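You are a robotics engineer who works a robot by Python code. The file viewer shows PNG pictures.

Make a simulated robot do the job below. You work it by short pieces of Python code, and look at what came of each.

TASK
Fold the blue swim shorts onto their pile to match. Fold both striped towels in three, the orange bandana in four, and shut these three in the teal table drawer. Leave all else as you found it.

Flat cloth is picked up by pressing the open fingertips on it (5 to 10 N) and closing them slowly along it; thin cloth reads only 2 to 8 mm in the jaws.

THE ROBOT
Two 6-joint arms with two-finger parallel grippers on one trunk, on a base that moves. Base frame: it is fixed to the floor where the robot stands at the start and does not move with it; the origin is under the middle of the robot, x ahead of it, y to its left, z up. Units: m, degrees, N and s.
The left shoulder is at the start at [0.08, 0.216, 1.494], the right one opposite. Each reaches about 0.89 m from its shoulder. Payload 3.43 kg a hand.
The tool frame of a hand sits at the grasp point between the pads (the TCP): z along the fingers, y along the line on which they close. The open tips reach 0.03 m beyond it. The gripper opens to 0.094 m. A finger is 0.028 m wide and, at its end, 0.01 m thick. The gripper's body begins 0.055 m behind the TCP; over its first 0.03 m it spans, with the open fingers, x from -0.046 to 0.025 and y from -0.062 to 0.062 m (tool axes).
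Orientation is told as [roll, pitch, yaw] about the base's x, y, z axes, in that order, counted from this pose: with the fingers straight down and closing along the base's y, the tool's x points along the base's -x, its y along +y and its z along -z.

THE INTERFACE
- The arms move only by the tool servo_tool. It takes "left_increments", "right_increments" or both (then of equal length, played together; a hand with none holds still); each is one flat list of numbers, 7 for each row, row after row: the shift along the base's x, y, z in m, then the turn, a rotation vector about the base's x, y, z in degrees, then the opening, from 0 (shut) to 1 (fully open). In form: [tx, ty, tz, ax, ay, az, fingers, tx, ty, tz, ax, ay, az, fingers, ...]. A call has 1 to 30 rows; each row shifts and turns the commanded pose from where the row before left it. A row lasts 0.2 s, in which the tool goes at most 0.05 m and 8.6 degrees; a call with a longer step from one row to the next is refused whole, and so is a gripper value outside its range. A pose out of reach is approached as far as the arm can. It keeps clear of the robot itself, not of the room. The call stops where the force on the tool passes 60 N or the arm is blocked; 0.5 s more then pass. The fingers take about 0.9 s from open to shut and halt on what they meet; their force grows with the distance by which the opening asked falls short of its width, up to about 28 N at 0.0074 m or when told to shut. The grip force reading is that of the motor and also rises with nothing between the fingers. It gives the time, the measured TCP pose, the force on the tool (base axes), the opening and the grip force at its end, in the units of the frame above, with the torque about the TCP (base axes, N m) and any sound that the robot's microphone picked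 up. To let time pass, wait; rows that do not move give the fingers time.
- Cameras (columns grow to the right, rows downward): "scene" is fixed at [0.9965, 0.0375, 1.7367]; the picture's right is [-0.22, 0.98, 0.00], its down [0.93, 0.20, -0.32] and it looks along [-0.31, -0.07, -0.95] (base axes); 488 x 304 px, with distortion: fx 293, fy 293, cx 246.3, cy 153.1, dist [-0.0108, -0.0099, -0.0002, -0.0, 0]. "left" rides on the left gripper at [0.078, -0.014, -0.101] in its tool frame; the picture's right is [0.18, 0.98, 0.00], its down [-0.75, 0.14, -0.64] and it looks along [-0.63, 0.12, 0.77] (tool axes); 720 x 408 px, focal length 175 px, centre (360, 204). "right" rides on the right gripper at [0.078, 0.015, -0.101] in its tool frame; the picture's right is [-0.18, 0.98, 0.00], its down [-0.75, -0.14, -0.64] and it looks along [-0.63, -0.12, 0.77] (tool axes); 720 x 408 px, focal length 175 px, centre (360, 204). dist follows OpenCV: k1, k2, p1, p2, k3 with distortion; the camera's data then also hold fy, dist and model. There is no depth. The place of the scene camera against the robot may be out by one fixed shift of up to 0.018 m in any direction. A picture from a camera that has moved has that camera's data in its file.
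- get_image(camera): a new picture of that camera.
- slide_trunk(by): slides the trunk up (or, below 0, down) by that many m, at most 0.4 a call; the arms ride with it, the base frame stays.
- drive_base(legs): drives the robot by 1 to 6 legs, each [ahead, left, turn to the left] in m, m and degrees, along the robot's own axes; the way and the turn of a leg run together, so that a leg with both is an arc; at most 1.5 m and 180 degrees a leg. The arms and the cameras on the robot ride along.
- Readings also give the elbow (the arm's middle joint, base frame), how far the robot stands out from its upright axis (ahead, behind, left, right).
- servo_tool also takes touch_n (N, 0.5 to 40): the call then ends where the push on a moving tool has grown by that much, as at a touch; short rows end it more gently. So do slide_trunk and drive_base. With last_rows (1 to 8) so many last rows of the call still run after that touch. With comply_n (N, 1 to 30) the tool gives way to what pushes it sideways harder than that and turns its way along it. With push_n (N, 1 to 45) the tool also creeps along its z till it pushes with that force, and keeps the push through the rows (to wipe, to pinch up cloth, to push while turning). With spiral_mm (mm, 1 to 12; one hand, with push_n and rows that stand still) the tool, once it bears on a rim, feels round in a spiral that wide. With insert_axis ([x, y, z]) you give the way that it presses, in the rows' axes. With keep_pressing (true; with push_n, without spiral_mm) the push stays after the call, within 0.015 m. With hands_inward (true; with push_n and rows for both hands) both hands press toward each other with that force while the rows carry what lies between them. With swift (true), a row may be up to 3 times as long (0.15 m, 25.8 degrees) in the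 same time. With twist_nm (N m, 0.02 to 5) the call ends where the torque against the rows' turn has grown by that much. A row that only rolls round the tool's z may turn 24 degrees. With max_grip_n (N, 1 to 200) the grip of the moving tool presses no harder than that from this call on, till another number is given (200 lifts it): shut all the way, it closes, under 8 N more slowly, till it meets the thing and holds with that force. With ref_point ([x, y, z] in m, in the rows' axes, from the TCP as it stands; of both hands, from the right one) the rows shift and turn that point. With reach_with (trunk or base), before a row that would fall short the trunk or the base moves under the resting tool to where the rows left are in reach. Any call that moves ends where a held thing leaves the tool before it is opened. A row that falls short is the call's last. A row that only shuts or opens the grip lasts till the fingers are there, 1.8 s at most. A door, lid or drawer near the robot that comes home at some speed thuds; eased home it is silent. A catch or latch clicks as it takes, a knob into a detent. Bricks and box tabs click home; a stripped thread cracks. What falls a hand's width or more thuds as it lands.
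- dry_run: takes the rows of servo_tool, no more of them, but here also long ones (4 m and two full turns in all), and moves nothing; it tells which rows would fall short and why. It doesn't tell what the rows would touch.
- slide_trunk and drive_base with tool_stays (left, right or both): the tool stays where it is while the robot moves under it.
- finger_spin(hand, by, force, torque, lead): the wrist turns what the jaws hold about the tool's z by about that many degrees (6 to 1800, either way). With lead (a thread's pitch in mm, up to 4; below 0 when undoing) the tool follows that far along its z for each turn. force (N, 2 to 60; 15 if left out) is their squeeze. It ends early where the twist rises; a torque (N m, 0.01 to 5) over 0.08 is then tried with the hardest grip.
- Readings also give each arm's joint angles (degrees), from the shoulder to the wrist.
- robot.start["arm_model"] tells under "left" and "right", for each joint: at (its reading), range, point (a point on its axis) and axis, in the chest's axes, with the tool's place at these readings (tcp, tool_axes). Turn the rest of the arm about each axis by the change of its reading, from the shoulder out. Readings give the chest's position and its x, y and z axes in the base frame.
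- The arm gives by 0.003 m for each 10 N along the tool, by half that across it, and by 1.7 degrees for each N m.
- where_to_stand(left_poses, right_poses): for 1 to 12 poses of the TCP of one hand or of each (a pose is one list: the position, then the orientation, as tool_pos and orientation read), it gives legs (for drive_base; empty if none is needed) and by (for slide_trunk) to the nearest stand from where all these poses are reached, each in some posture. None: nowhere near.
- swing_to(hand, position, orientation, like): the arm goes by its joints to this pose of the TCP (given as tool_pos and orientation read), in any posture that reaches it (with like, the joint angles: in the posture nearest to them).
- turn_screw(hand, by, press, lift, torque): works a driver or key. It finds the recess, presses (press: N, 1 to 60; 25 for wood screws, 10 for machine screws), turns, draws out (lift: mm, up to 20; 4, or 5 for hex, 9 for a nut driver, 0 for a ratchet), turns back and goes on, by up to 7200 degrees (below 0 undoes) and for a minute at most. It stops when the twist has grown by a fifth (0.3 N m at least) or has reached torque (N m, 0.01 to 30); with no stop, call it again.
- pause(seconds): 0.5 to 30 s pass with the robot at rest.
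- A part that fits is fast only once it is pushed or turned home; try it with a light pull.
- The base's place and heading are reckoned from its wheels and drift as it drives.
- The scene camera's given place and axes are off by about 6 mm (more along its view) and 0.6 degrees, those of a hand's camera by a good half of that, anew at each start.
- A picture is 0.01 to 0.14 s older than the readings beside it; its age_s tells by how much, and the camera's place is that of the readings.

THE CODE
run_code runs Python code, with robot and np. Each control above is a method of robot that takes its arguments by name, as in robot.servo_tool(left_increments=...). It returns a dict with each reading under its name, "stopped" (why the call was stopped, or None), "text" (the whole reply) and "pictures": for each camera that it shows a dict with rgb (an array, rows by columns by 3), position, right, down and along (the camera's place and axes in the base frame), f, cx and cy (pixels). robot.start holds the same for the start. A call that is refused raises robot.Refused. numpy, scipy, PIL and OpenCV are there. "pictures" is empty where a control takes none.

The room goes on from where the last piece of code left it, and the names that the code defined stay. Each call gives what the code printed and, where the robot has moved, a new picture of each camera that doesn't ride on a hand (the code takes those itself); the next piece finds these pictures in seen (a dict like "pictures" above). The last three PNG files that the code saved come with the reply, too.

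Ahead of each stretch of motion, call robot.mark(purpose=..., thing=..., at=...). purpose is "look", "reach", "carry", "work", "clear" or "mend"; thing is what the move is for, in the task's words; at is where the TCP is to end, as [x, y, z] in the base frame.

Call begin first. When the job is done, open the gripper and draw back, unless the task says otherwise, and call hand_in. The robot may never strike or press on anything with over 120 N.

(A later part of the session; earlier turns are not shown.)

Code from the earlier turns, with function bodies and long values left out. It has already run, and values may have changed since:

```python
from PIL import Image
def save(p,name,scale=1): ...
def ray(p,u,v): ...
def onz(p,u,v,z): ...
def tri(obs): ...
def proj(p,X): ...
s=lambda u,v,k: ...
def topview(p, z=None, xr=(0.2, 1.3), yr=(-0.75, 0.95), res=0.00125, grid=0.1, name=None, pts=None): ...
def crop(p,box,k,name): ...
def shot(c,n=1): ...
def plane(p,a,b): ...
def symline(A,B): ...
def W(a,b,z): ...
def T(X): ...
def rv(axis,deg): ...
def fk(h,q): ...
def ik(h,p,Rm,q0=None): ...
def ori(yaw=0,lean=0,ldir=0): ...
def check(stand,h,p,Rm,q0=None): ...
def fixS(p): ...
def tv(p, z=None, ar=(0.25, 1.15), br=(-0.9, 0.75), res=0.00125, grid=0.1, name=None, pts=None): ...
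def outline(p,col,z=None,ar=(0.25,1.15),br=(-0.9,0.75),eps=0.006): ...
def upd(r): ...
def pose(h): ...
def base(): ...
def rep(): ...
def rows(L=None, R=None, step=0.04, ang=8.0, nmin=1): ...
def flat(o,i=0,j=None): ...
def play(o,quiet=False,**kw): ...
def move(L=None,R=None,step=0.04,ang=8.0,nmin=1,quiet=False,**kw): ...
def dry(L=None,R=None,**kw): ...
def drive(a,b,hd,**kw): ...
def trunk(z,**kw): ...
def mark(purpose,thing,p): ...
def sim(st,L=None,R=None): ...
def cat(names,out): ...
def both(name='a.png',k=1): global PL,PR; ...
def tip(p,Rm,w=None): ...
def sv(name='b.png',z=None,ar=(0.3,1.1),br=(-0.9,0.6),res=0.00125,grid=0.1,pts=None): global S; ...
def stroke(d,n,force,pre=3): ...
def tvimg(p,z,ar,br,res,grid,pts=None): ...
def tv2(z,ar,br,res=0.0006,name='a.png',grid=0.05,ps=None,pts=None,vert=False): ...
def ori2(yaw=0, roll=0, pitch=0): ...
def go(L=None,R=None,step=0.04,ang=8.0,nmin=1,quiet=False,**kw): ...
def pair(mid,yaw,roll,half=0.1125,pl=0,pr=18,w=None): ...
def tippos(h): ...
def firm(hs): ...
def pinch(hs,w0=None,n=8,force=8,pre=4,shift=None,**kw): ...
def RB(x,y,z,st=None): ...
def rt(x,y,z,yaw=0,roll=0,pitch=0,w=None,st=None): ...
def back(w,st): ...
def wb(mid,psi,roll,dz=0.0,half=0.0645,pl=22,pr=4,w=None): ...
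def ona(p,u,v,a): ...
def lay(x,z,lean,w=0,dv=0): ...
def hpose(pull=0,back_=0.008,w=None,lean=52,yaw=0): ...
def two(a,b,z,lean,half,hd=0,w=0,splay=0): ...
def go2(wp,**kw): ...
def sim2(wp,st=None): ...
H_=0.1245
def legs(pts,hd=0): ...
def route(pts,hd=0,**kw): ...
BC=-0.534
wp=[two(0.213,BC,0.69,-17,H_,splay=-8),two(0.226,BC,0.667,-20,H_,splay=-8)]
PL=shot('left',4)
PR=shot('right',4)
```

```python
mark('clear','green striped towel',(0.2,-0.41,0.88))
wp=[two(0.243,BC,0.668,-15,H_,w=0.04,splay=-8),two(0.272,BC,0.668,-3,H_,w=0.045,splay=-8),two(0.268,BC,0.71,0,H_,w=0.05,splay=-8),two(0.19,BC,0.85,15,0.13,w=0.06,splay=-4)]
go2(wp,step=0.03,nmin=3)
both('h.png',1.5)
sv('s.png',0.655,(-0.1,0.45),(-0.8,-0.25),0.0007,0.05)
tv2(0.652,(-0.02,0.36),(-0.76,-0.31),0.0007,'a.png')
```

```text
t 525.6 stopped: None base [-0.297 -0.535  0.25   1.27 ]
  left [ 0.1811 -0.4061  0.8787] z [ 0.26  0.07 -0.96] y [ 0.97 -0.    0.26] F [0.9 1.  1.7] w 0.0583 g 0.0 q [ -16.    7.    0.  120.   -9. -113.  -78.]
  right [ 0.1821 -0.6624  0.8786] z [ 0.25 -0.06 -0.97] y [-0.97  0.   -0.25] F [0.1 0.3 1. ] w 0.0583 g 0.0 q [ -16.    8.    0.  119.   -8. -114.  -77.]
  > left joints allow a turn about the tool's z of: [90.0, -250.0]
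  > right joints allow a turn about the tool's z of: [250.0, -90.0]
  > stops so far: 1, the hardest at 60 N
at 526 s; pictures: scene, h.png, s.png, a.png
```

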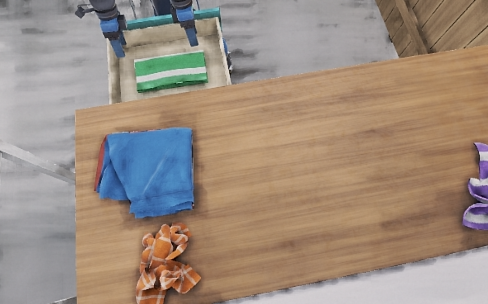

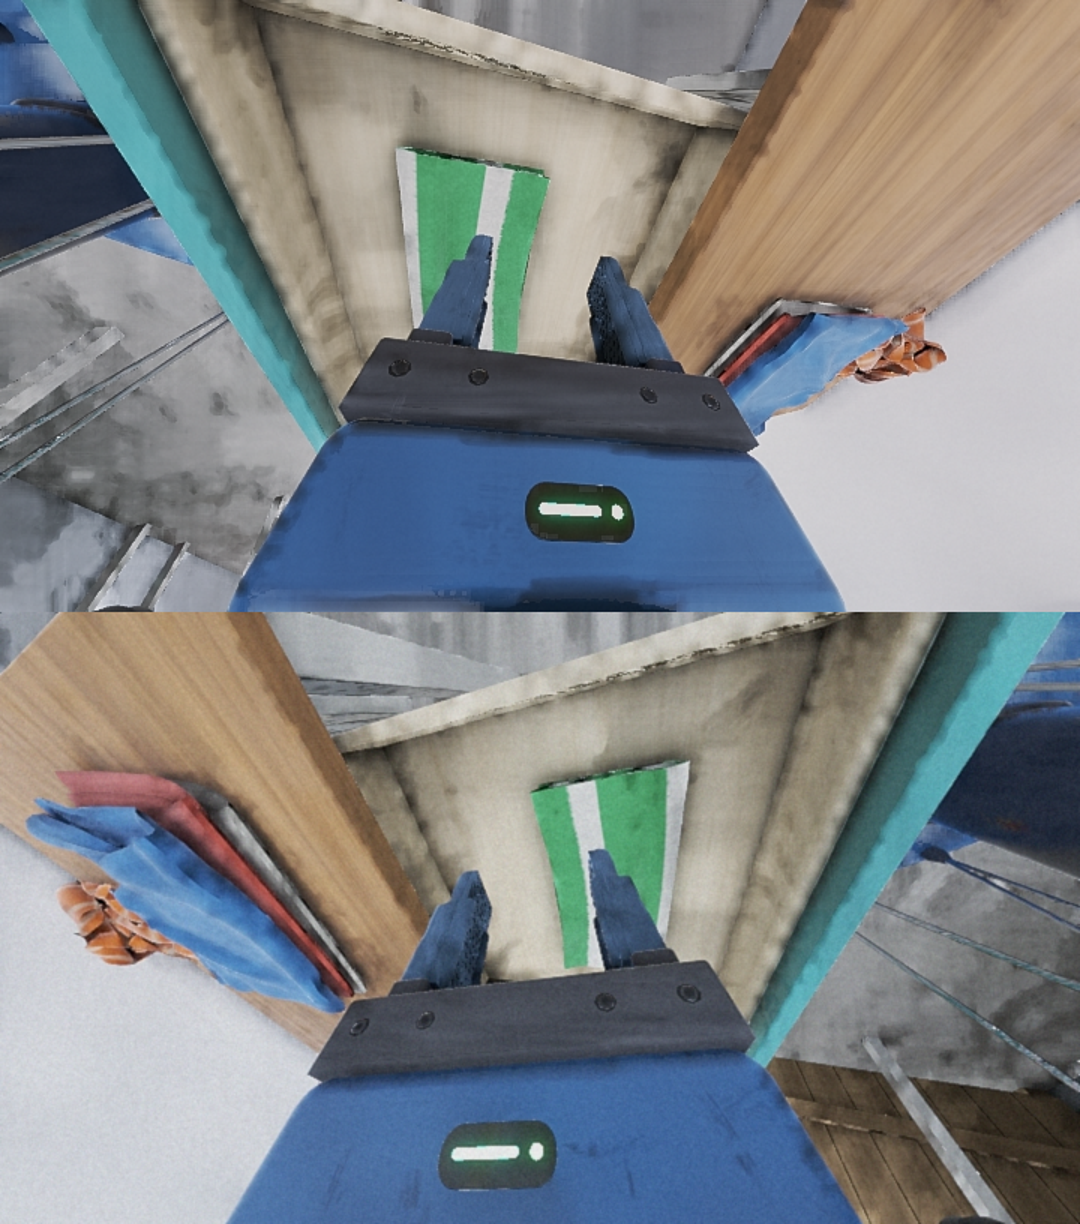

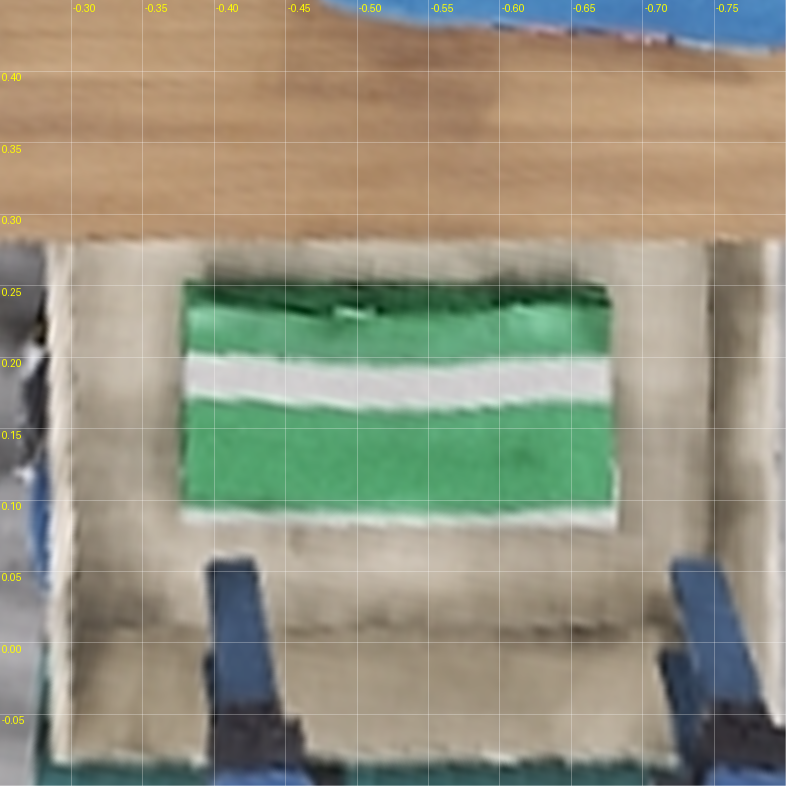

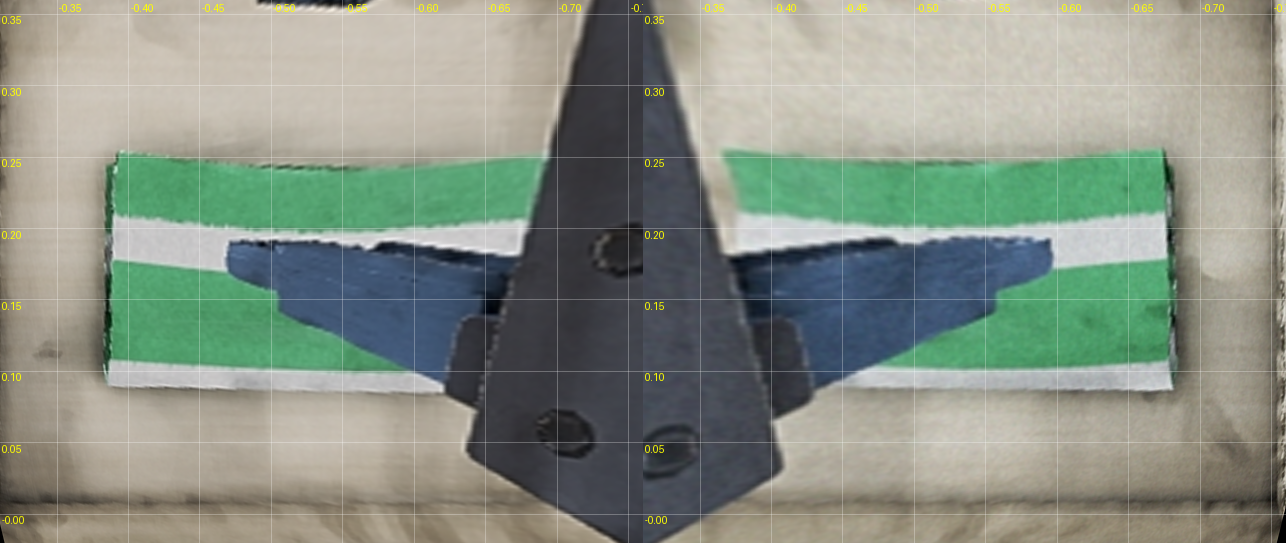

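```python
mark('reach','purple striped towel',(0.8,0.5,1.0))
trunk(1.40)
route([(-0.29,-0.02),(0.19,0.50)])
both('h.png',1.5)
```

```text
t 527.8 stopped: None base [-0.297 -0.535  0.25   1.4  ]
  left [ 0.1809 -0.4057  1.0075] z [ 0.26  0.07 -0.96] y [ 0.97 -0.    0.26] F [0.1 1.9 1.5] w 0.0583 g 0.0 q [ -16.    7.    0.  119.   -9. -113.  -78.]
  right [ 0.1817 -0.6619  1.0076] z [ 0.25 -0.07 -0.97] y [-0.97  0.   -0.25] F [-0.5  0.2  1.1] w 0.0583 g 0.1 q [ -16.    8.    0.  119.   -8. -113.  -77.]
  > stops so far: 1, the hardest at 60 N
t 539.5 stopped: stopped in leg 2: the robot was blocked (the scanner: something stands in the base's way); the commanded pose is now the measured one base [ 0.173  0.449 -0.25   1.4  ]
  left [0.6515 0.5763 1.0082] z [ 0.26  0.07 -0.96] y [ 0.97 -0.01  0.26] F [-0.5  1.3 -0.5] w 0.0583 g 0.0 q [ -16.    7.    0.  119.   -9. -113.  -78.]
  right [0.6512 0.32   1.0084] z [ 0.25 -0.07 -0.97] y [-0.97  0.   -0.25] F [ 1.  -0.4  1.3] w 0.0583 g 0.1 q [ -16.    8.    0.  119.   -8. -114.  -77.]
  > stops so far: 2, the hardest at 60 N
  > stopped in leg 2: the robot was blocked (the scanner: something stands in the base's way); the commanded pose is now the measured one
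at 539 s; pictures: scene, h.png
```

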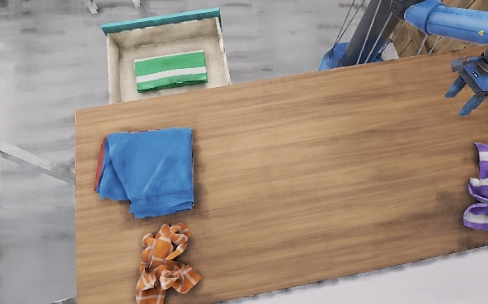

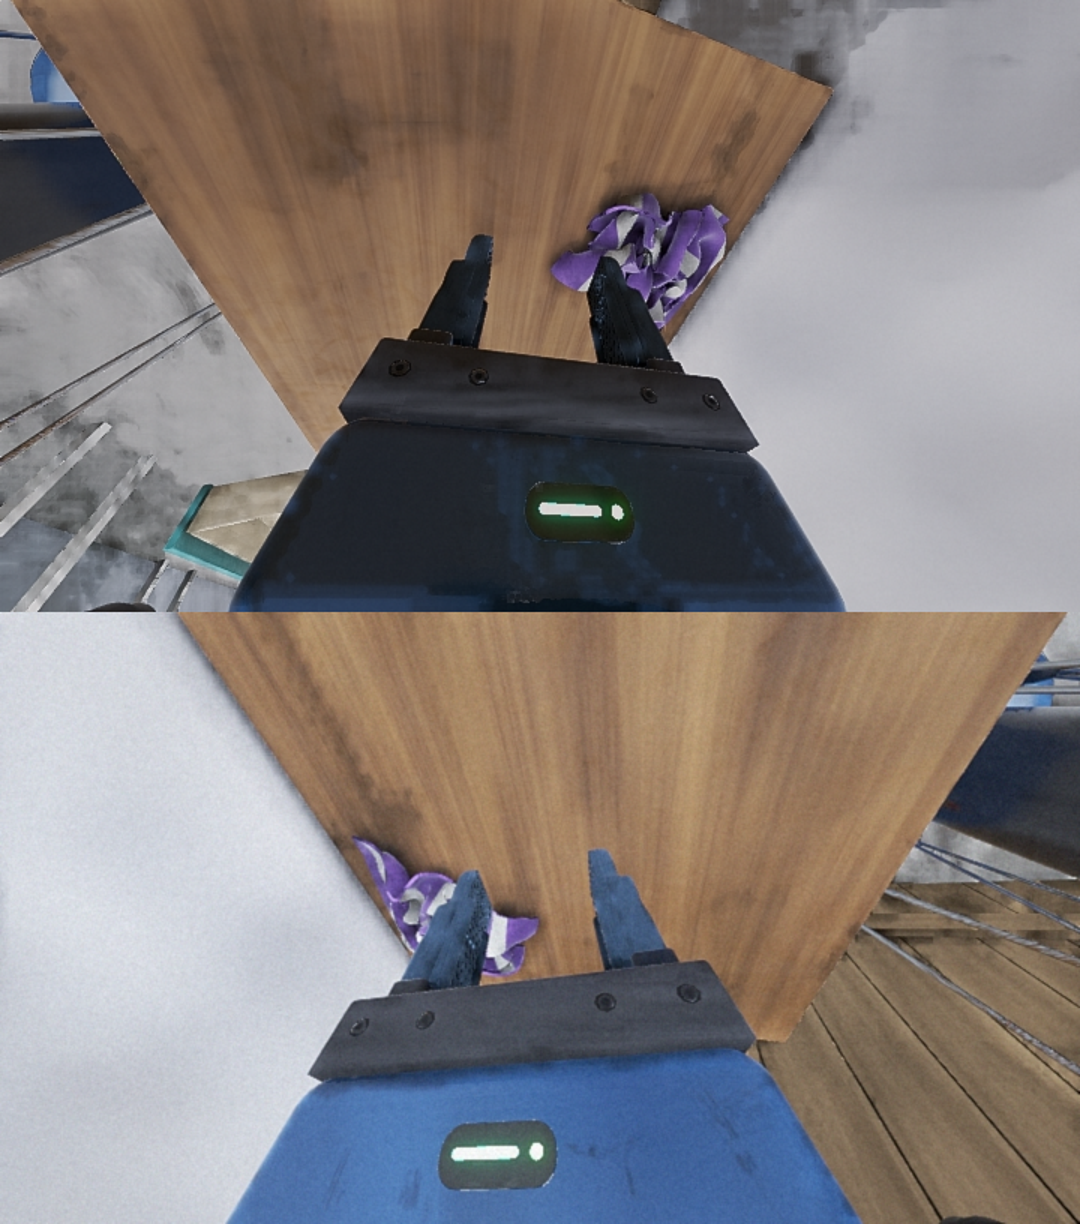

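```python
L=[tip((0.82,0.52,0.955),ori2(-90,18,0),0.09)]
R=[tip((0.93,0.33,0.955),ori2(90,-30,0),0.09)]
sim(base(),L,R)
go(L,R)
PL=shot('left',4);PR=shot('right',4);S=fixS(shot('scene',3))
Image.fromarray(np.vstack([PL['rgb'],PR['rgb']])).resize((1080,1224),Image.BICUBIC).save('h.png')
tv2(0.815,(0.68,1.08),(0.28,0.74),0.0007,'a.png')
```

```text
left [0.811 0.52  0.984] [-16.  28.   0.  83.  -5. -94. -75.] err 0.0 elbow [0.45 0.61 1.1 ]
right [0.915 0.33  0.981] [-10.  38.   0.  63.  -5. -71. -80.] err 0.0 elbow [0.5  0.28 1.14]
t 541.4 stopped: None base [ 0.173  0.449 -0.25   1.4  ]
  left [0.8109 0.5201 0.9844] z [ 0.31  0.   -0.95] y [ 0.95 -0.    0.31] F [1.4 1.9 0.9] w 0.0896 g 0.1 q [-16.  29.   0.  82.  -5. -94. -75.]
  right [0.9151 0.33   0.9819] z [ 0.5   0.   -0.87] y [-0.87 -0.   -0.5 ] F [ 0.8 -0.7  0.7] w 0.0896 g 0.0 q [-10.  38.   0.  63.  -5. -72. -80.]
  > left joints allow a turn about the tool's z of: [90.0, -240.0]
  > right joints allow a turn about the tool's z of: [250.0, -90.0]
  > stops so far: 2, the hardest at 60 N
at 541 s; pictures: scene, h.png, a.png
```

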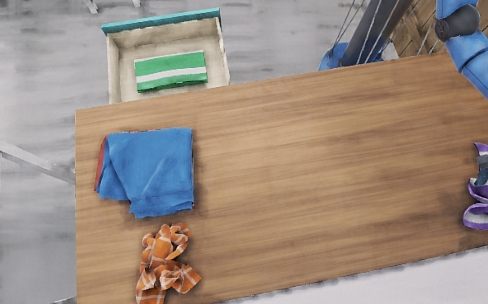

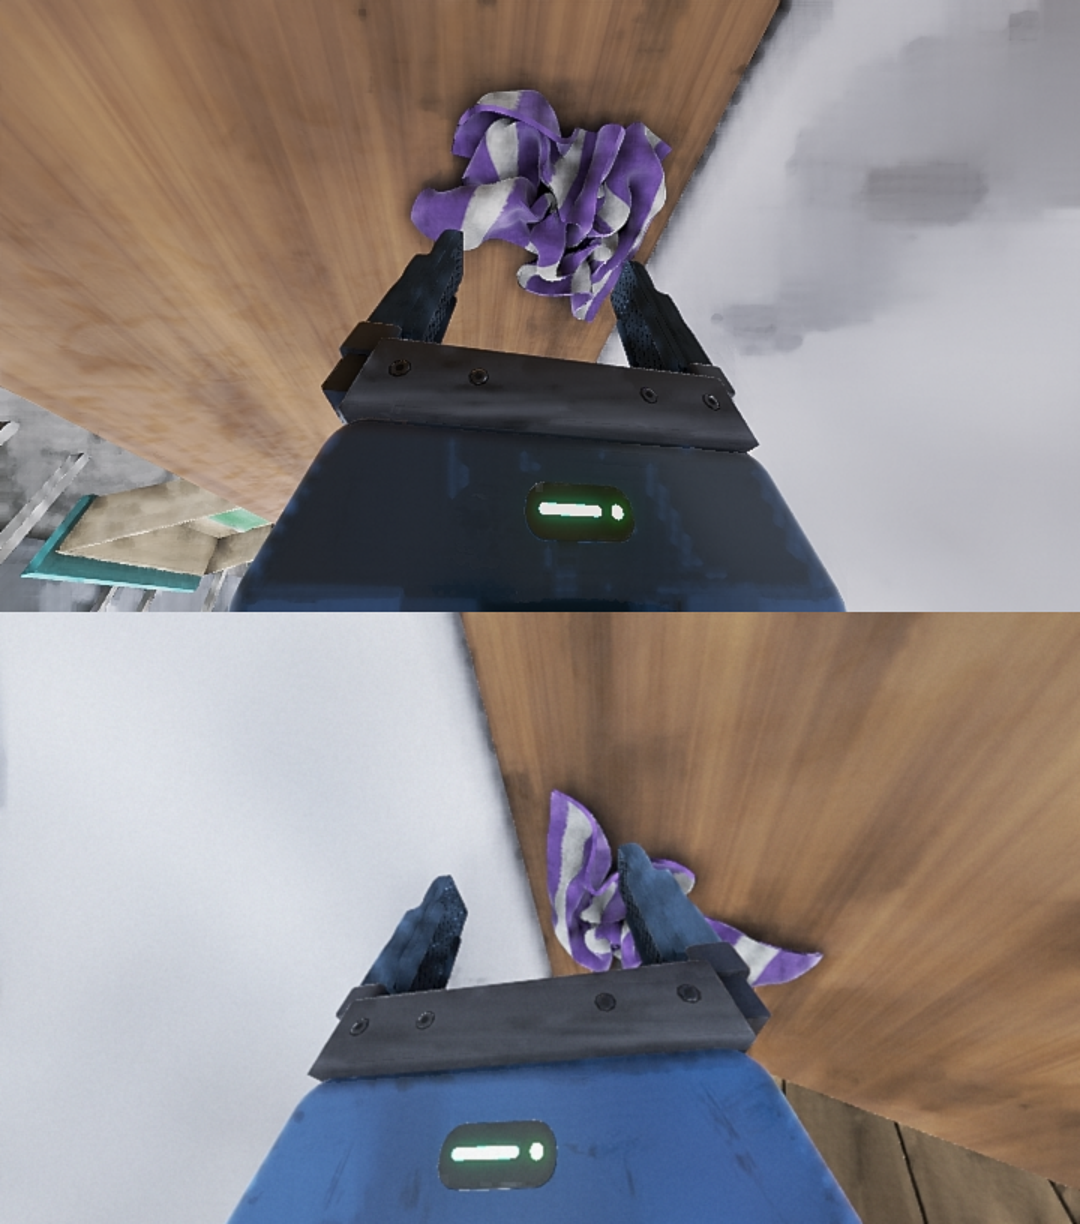

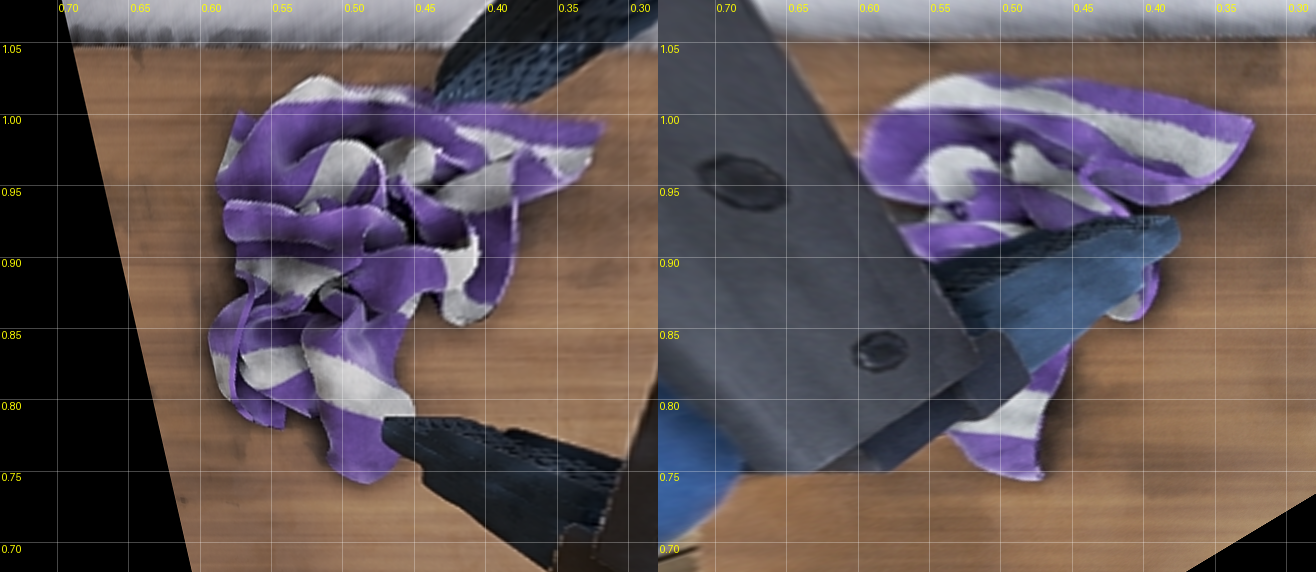

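```python
PU=(PL,PR,S)
crop(PL,(265,50,455,220),7,'a.png');crop(PR,(355,105,560,260),6,'b.png');crop(S,(445,130,488,240),10,'c.png')
```

```text
at 541 s; pictures: a.png, b.png, c.png
```

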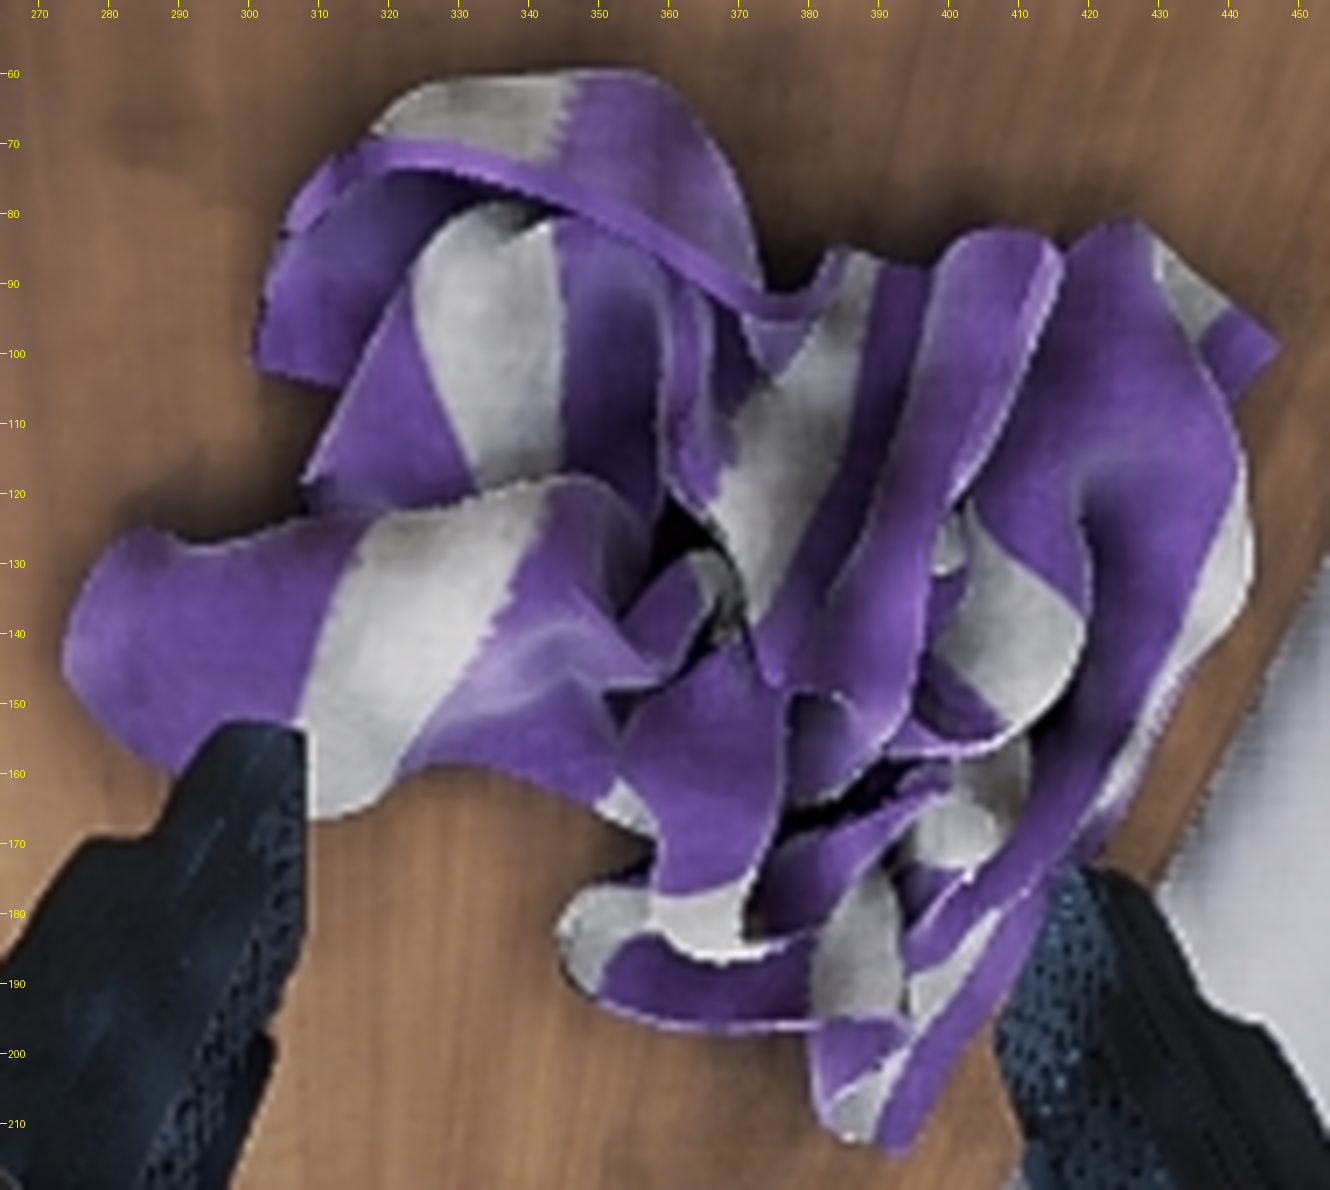

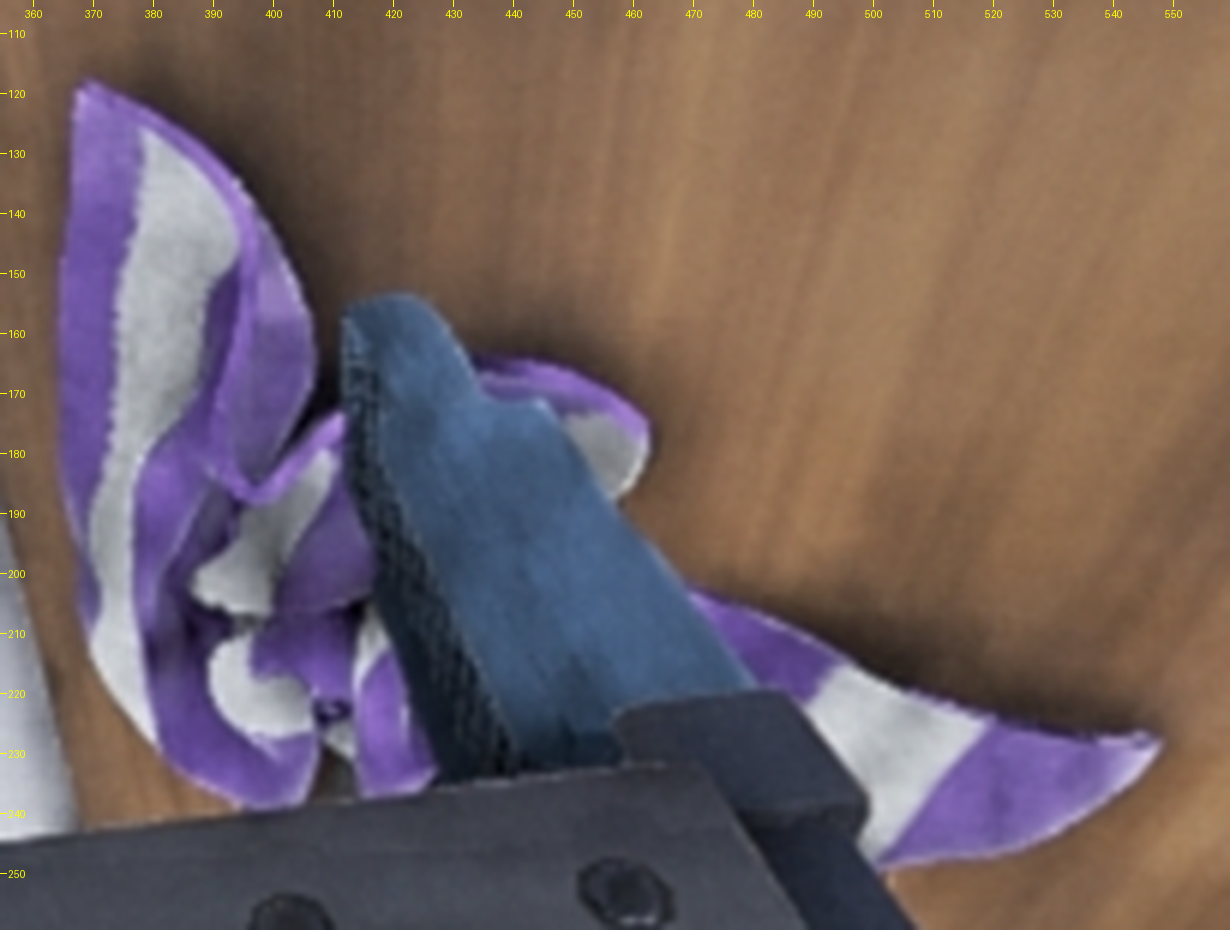

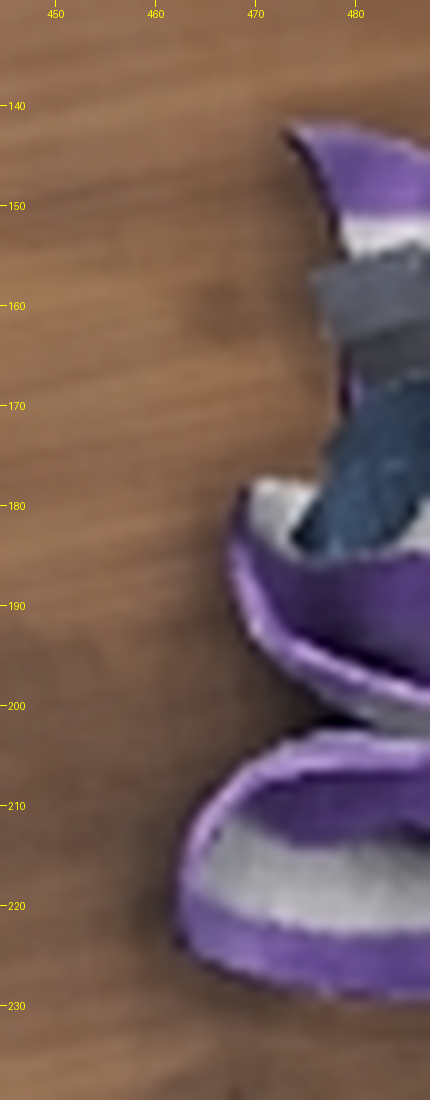

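```python
for n,o in [('A',[(PL,274,145),(PR,548,227)]),('A2',[(PL,276,149),(PR,548,227)]),('A stripe near',[(PL,308,166),(PR,518,224)]),('A stripe far',[(PL,322,160),(PR,495,215)]),('B',[(PL,394,213),(PR,368,119)]),('loop',[(PL,345,185),(PR,462,178)])]:
    X,e=tri(o);print(n,T(X).round(3),e)
print('D',T(onz(PL,301,102,0.803)).round(3),T(onz(PL,313,104,0.803)).round(3),T(onz(PL,306,83,0.81)).round(3))
print('A scene',T(onz(S,473,142,0.81)).round(3))
for n,p in (('L',PL),('R',PR)): print(n,T(np.array(p['position'])).round(3))
```

```text
A [0.741 0.479 0.805] [0.0003, 0.0003]
A2 [0.743 0.475 0.81 ] [0.0005, 0.0005]
A stripe near [0.784 0.46  0.833] [0.0031, 0.0031]
A stripe far [0.807 0.463 0.819] [0.0023, 0.0023]
B [0.993 0.323 0.816] [0.0014, 0.0014]
loop [0.856 0.41  0.813] [0.0005, 0.0005]
D [0.781 0.539 0.803] [0.796 0.538 0.803] [0.787 0.562 0.81 ]
A scene [0.744 0.484 0.81 ]
L [0.765 0.597 1.076]
R [0.853 0.252 1.062]
at 541 s; pictures: none, as the robot has not moved
```

```python
mark('reach','purple striped towel',(0.77,0.484,0.835))
L=[tip((0.79,0.62,0.95),ori2(-90,15,0),0.07),None,None]
R=[tip((0.80,0.44,0.90),ori2(90,-8,0),0.06),tip((0.770,0.484,0.85),ori2(90,0,0),0.048),tip((0.770,0.484,0.810),ori2(90,0,0),0.048)]
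go(L,R,step=0.03,nmin=2)
both('a.png',1.5)
pinch(['right'],n=8,force=8,pre=3)
both('h.png',1.5)
```

```text
t 544.2 stopped: None base [ 0.173  0.449 -0.25   1.4  ]
  left [0.7824 0.6196 0.9785] z [ 0.26  0.   -0.97] y [0.97 0.   0.26] F [0.1 1.3 0.5] w 0.0695 g 0.1 q [ -5.  23.   0.  92.  -1. -99. -85.]
  right [0.7699 0.4844 0.8393] z [ 0.01 -0.   -1.  ] y [-1.    0.   -0.01] F [0.2 0.6 3.4] w 0.0475 g 0.1 q [-26.  45.   0.  29.  -0. -74. -64.]
  > left joints allow a turn about the tool's z of: [80.0, -250.0]
  > right joints allow a turn about the tool's z of: [230.0, -100.0]
  > stops so far: 2, the hardest at 60 N
t 552.7 stopped: None base [ 0.173  0.449 -0.25   1.4  ]
  left [0.7822 0.6196 0.9786] z [ 0.26  0.   -0.97] y [0.97 0.   0.26] F [0.3 0.6 0.8] w 0.0695 g 0.0 q [ -5.  23.   0.  92.  -1. -99. -85.]
  right [0.7716 0.4847 0.8358] z [ 0.01 -0.   -1.  ] y [-1.    0.   -0.01] F [ 1.5 -0.4  7.7] w 0.0079 g 7.3 q [-26.  47.   0.  25.  -0. -71. -64.]
  > right joints allow a turn about the tool's z of: [230.0, -100.0]
  > stops so far: 2, the hardest at 60 N
at 553 s; pictures: scene, a.png, h.png
```

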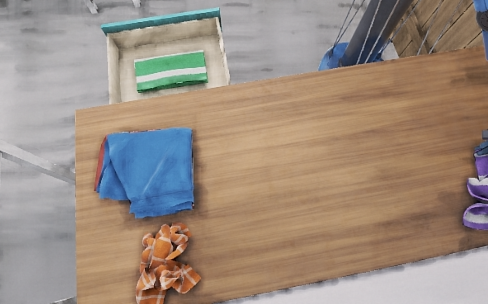

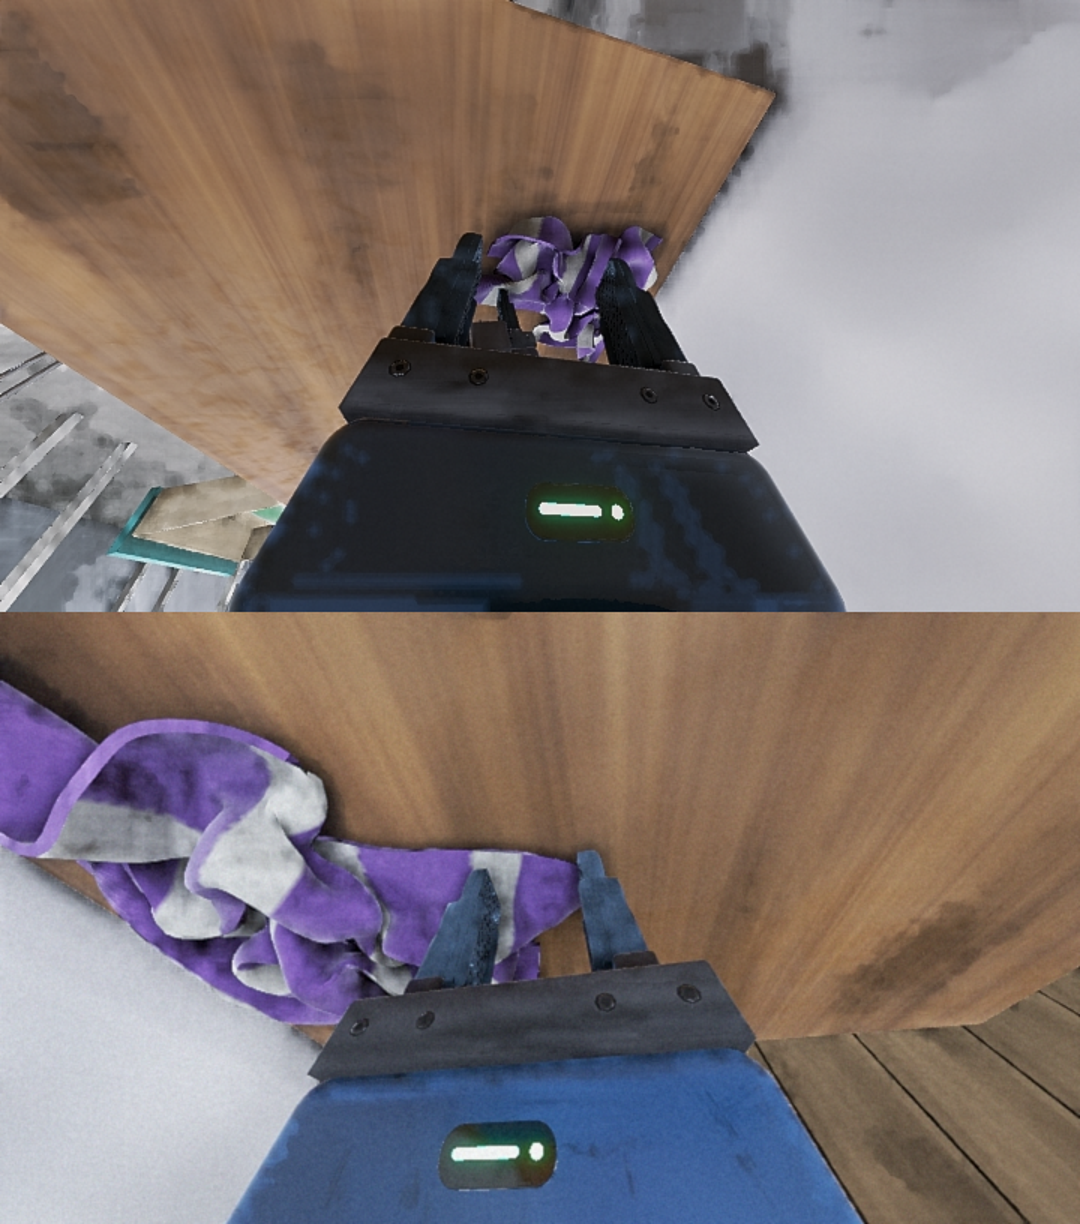

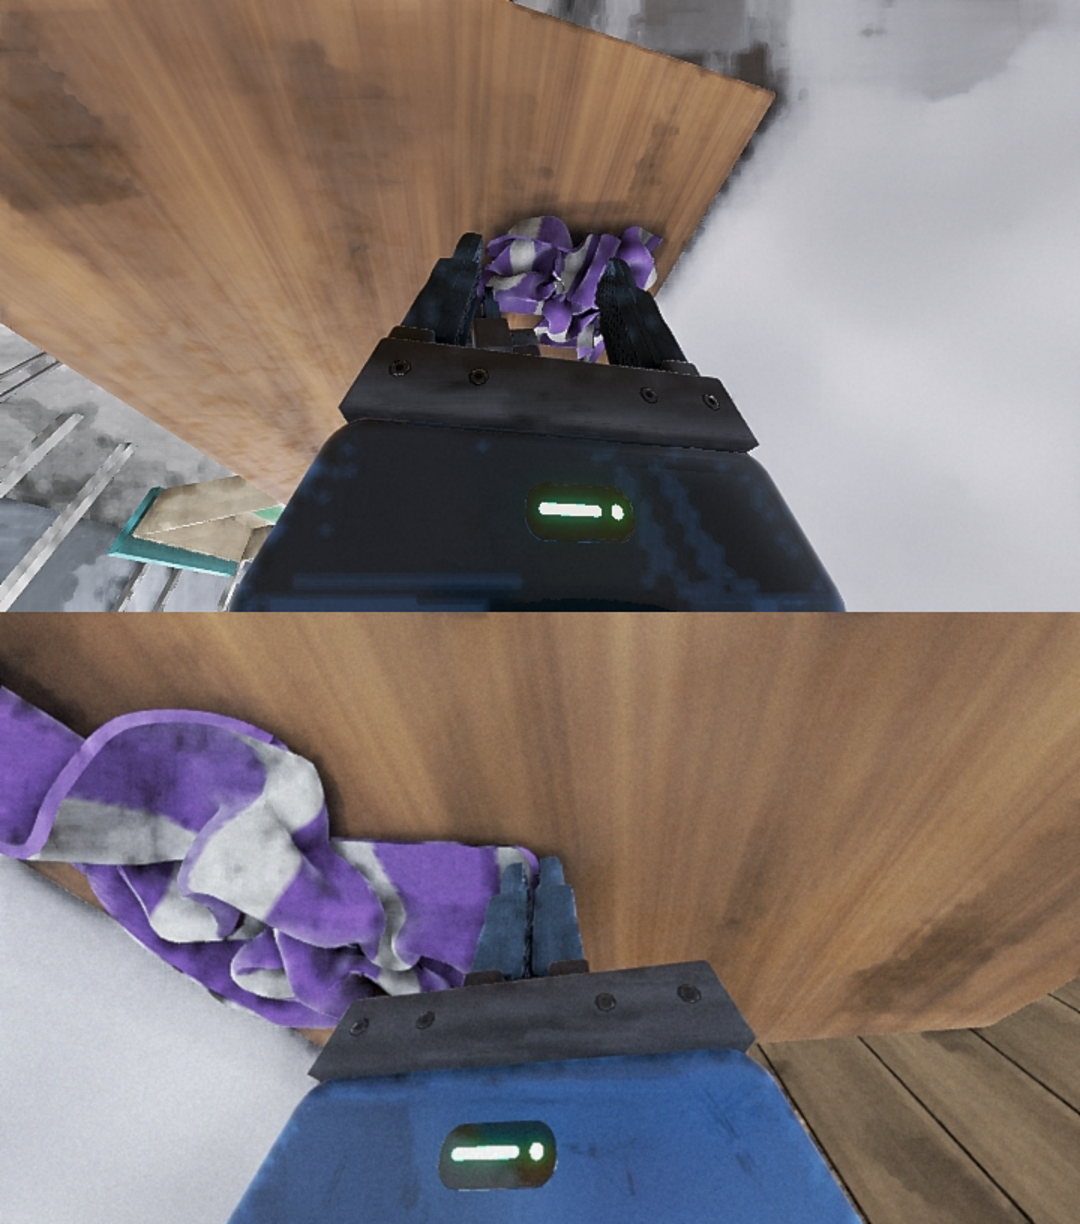

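```python
mark('work','purple striped towel',(0.68,0.32,0.89))
R=[tip((0.765,0.478,0.835),ori2(90,0,0),0),tip((0.68,0.325,0.86),ori2(90,0,0),0)]
L=[None,tip((0.745,0.535,0.92),ori2(-90,6,0),0.08)]
go(L,R,step=0.02,nmin=2)
PL=shot('left',4);PR=shot('right',4)
Image.fromarray(np.vstack([PL['rgb'],PR['rgb']])).resize((1080,1224),Image.BICUBIC).save('h.png')
tv2(0.808,(0.62,1.05),(0.26,0.68),0.0007,'a.png')
crop(PL,(280,70,480,240),6,'b.png')
```

```text
t 555.5 stopped: None base [ 0.173  0.449 -0.25   1.4  ]
  left [0.742  0.535  0.9492] z [ 0.11  0.   -0.99] y [0.99 0.   0.11] F [0.3 2.3 0.2] w 0.0785 g 0.1 q [ -15.   23.    0.   87.   -2. -104.  -75.]
  right [0.679  0.324  0.8868] z [-0.  0. -1.] y [-1. -0.  0.] F [0.8 1.1 0.9] w 0.0072 g 5.4 q [ -12.   13.    0.   90.    0. -103.  -78.]
  > left joints allow a turn about the tool's z of: [90.0, -240.0]
  > right joints allow a turn about the tool's z of: [250.0, -90.0]
  > stops so far: 2, the hardest at 60 N
at 556 s; pictures: scene, h.png, a.png, b.png
```

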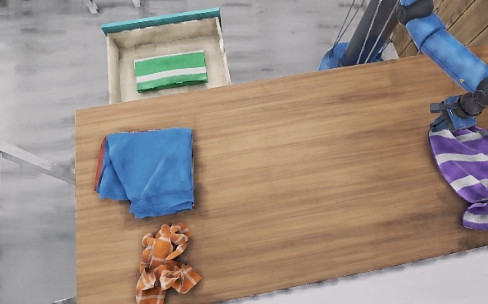

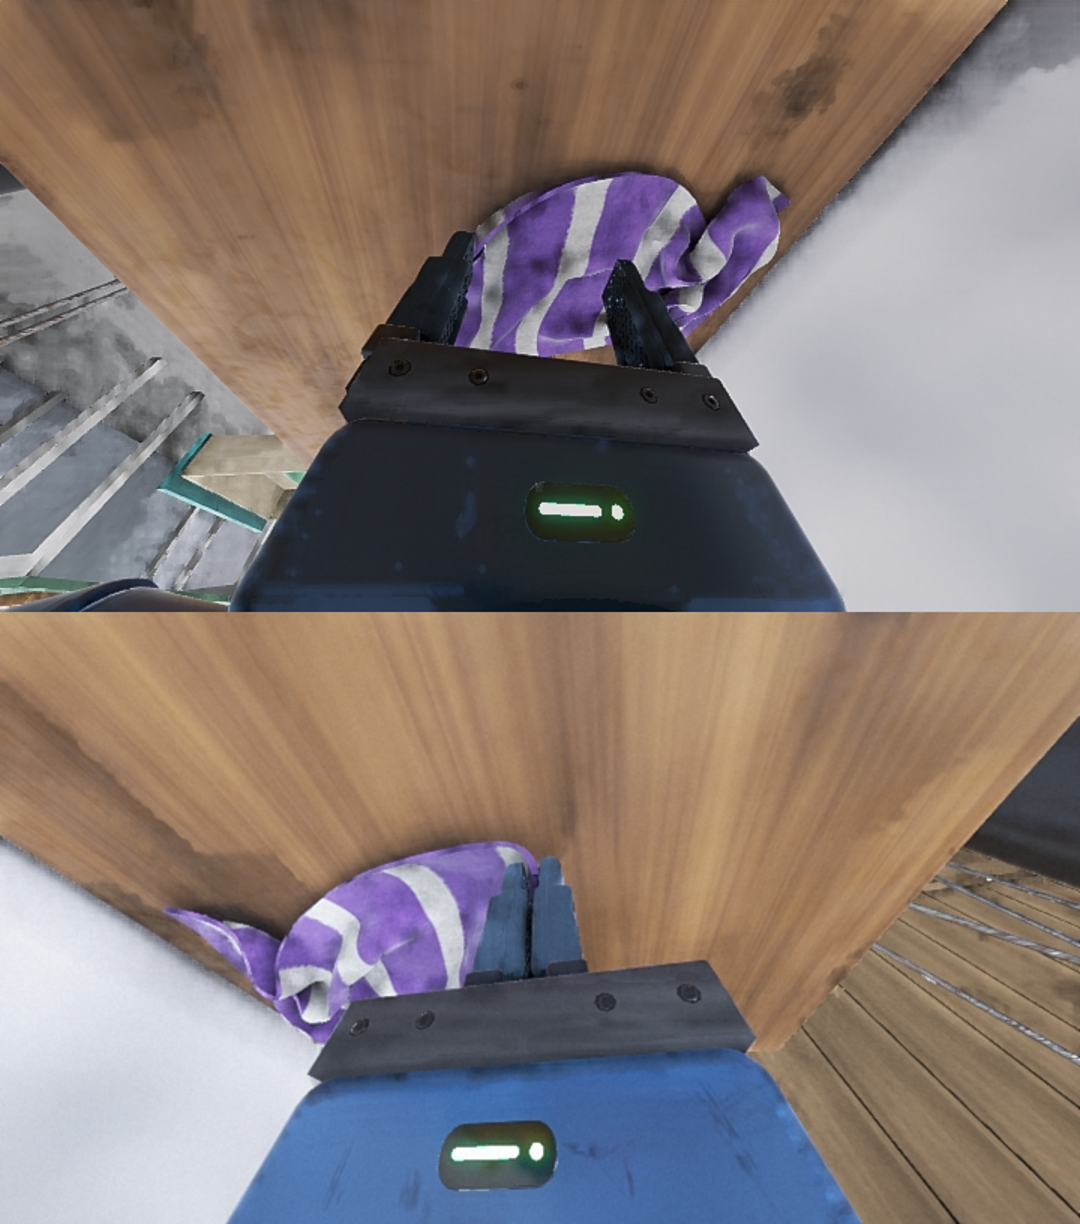

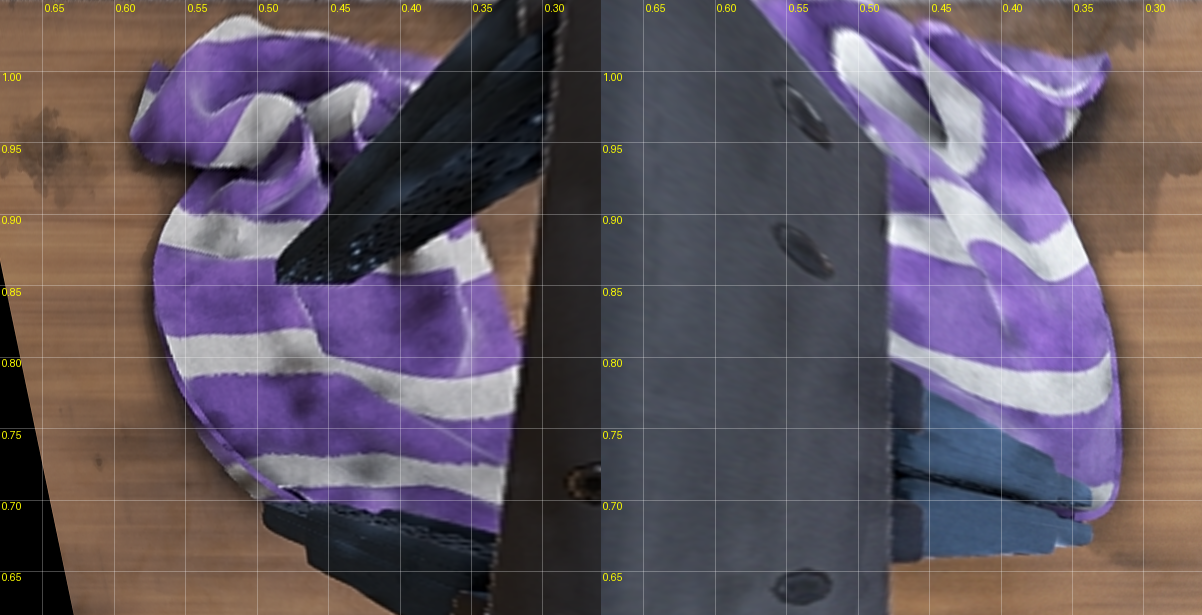

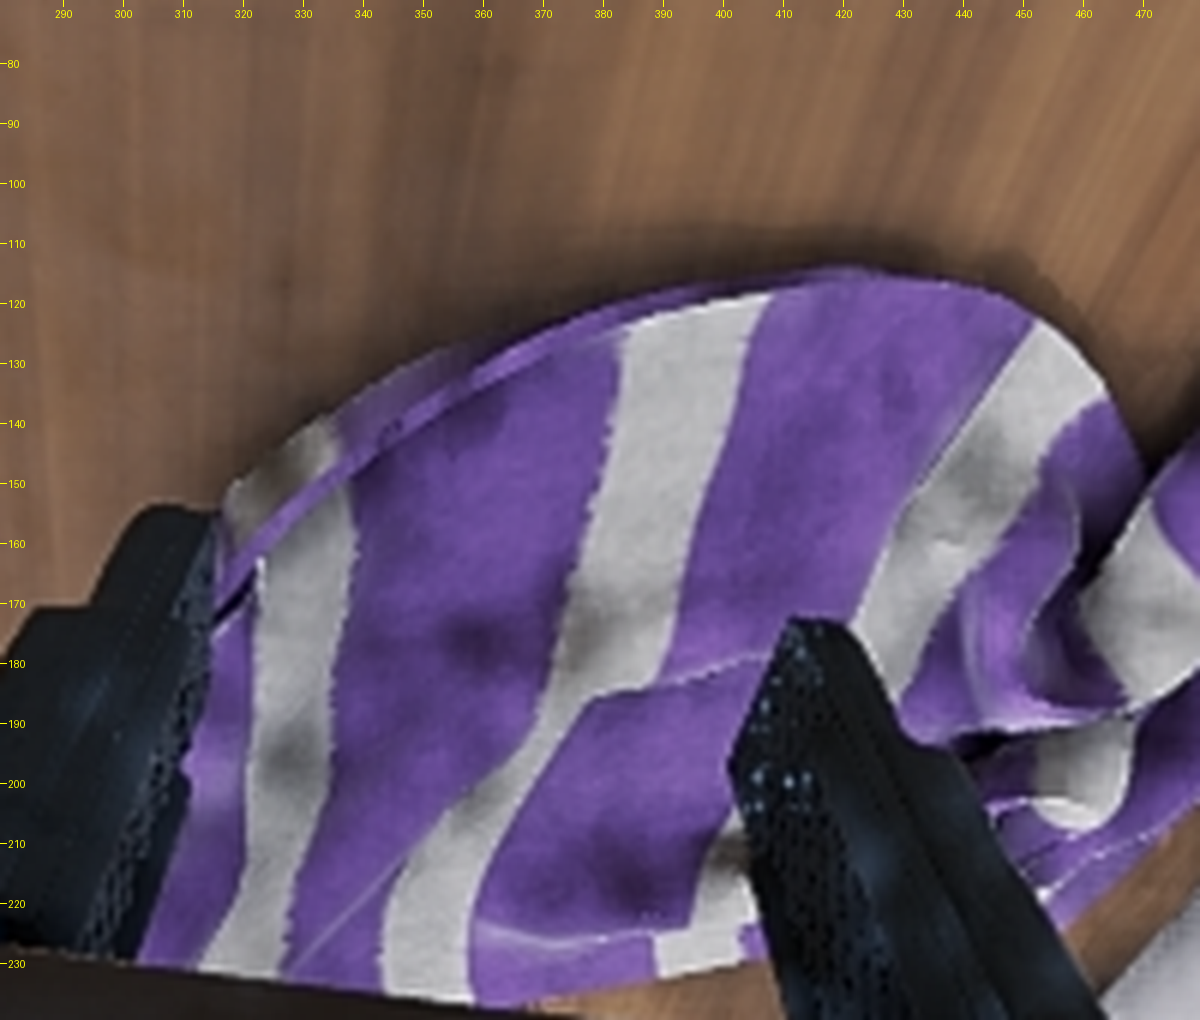

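```python
mark('reach','purple striped towel',(0.68,0.49,0.84))
L=[tip((0.675,0.51,0.895),ori2(-90,3,0),0.08)]
go(L,None,step=0.025)
PL0=PL
PL=shot('left',4);PR=shot('right',4);S=fixS(shot('scene',3))
save(PL,'h.png',1.5)
tv2(0.81,(0.58,0.85),(0.3,0.62),0.0005,'a.png',ps=[PL,S])
crop(PL,(280,90,480,240),6,'b.png')
```

```text
t 556.8 stopped: None base [ 0.173  0.449 -0.25   1.4  ]
  left [0.6727 0.5101 0.9253] z [ 0.06 -0.   -1.  ] y [ 1.   -0.    0.06] F [0.3 1.1 1.8] w 0.0785 g 0.0 q [ -20.   14.    0.   96.   -1. -107.  -70.]
  right [0.6783 0.3243 0.8875] z [ 0.  0. -1.] y [-1. -0.  0.] F [1.  0.1 0.7] w 0.0072 g 5.6 q [ -12.   13.    0.   90.    0. -103.  -78.]
  > left joints allow a turn about the tool's z of: [100.0, -240.0]
  > stops so far: 2, the hardest at 60 N
at 557 s; pictures: scene, h.png, a.png, b.png
```

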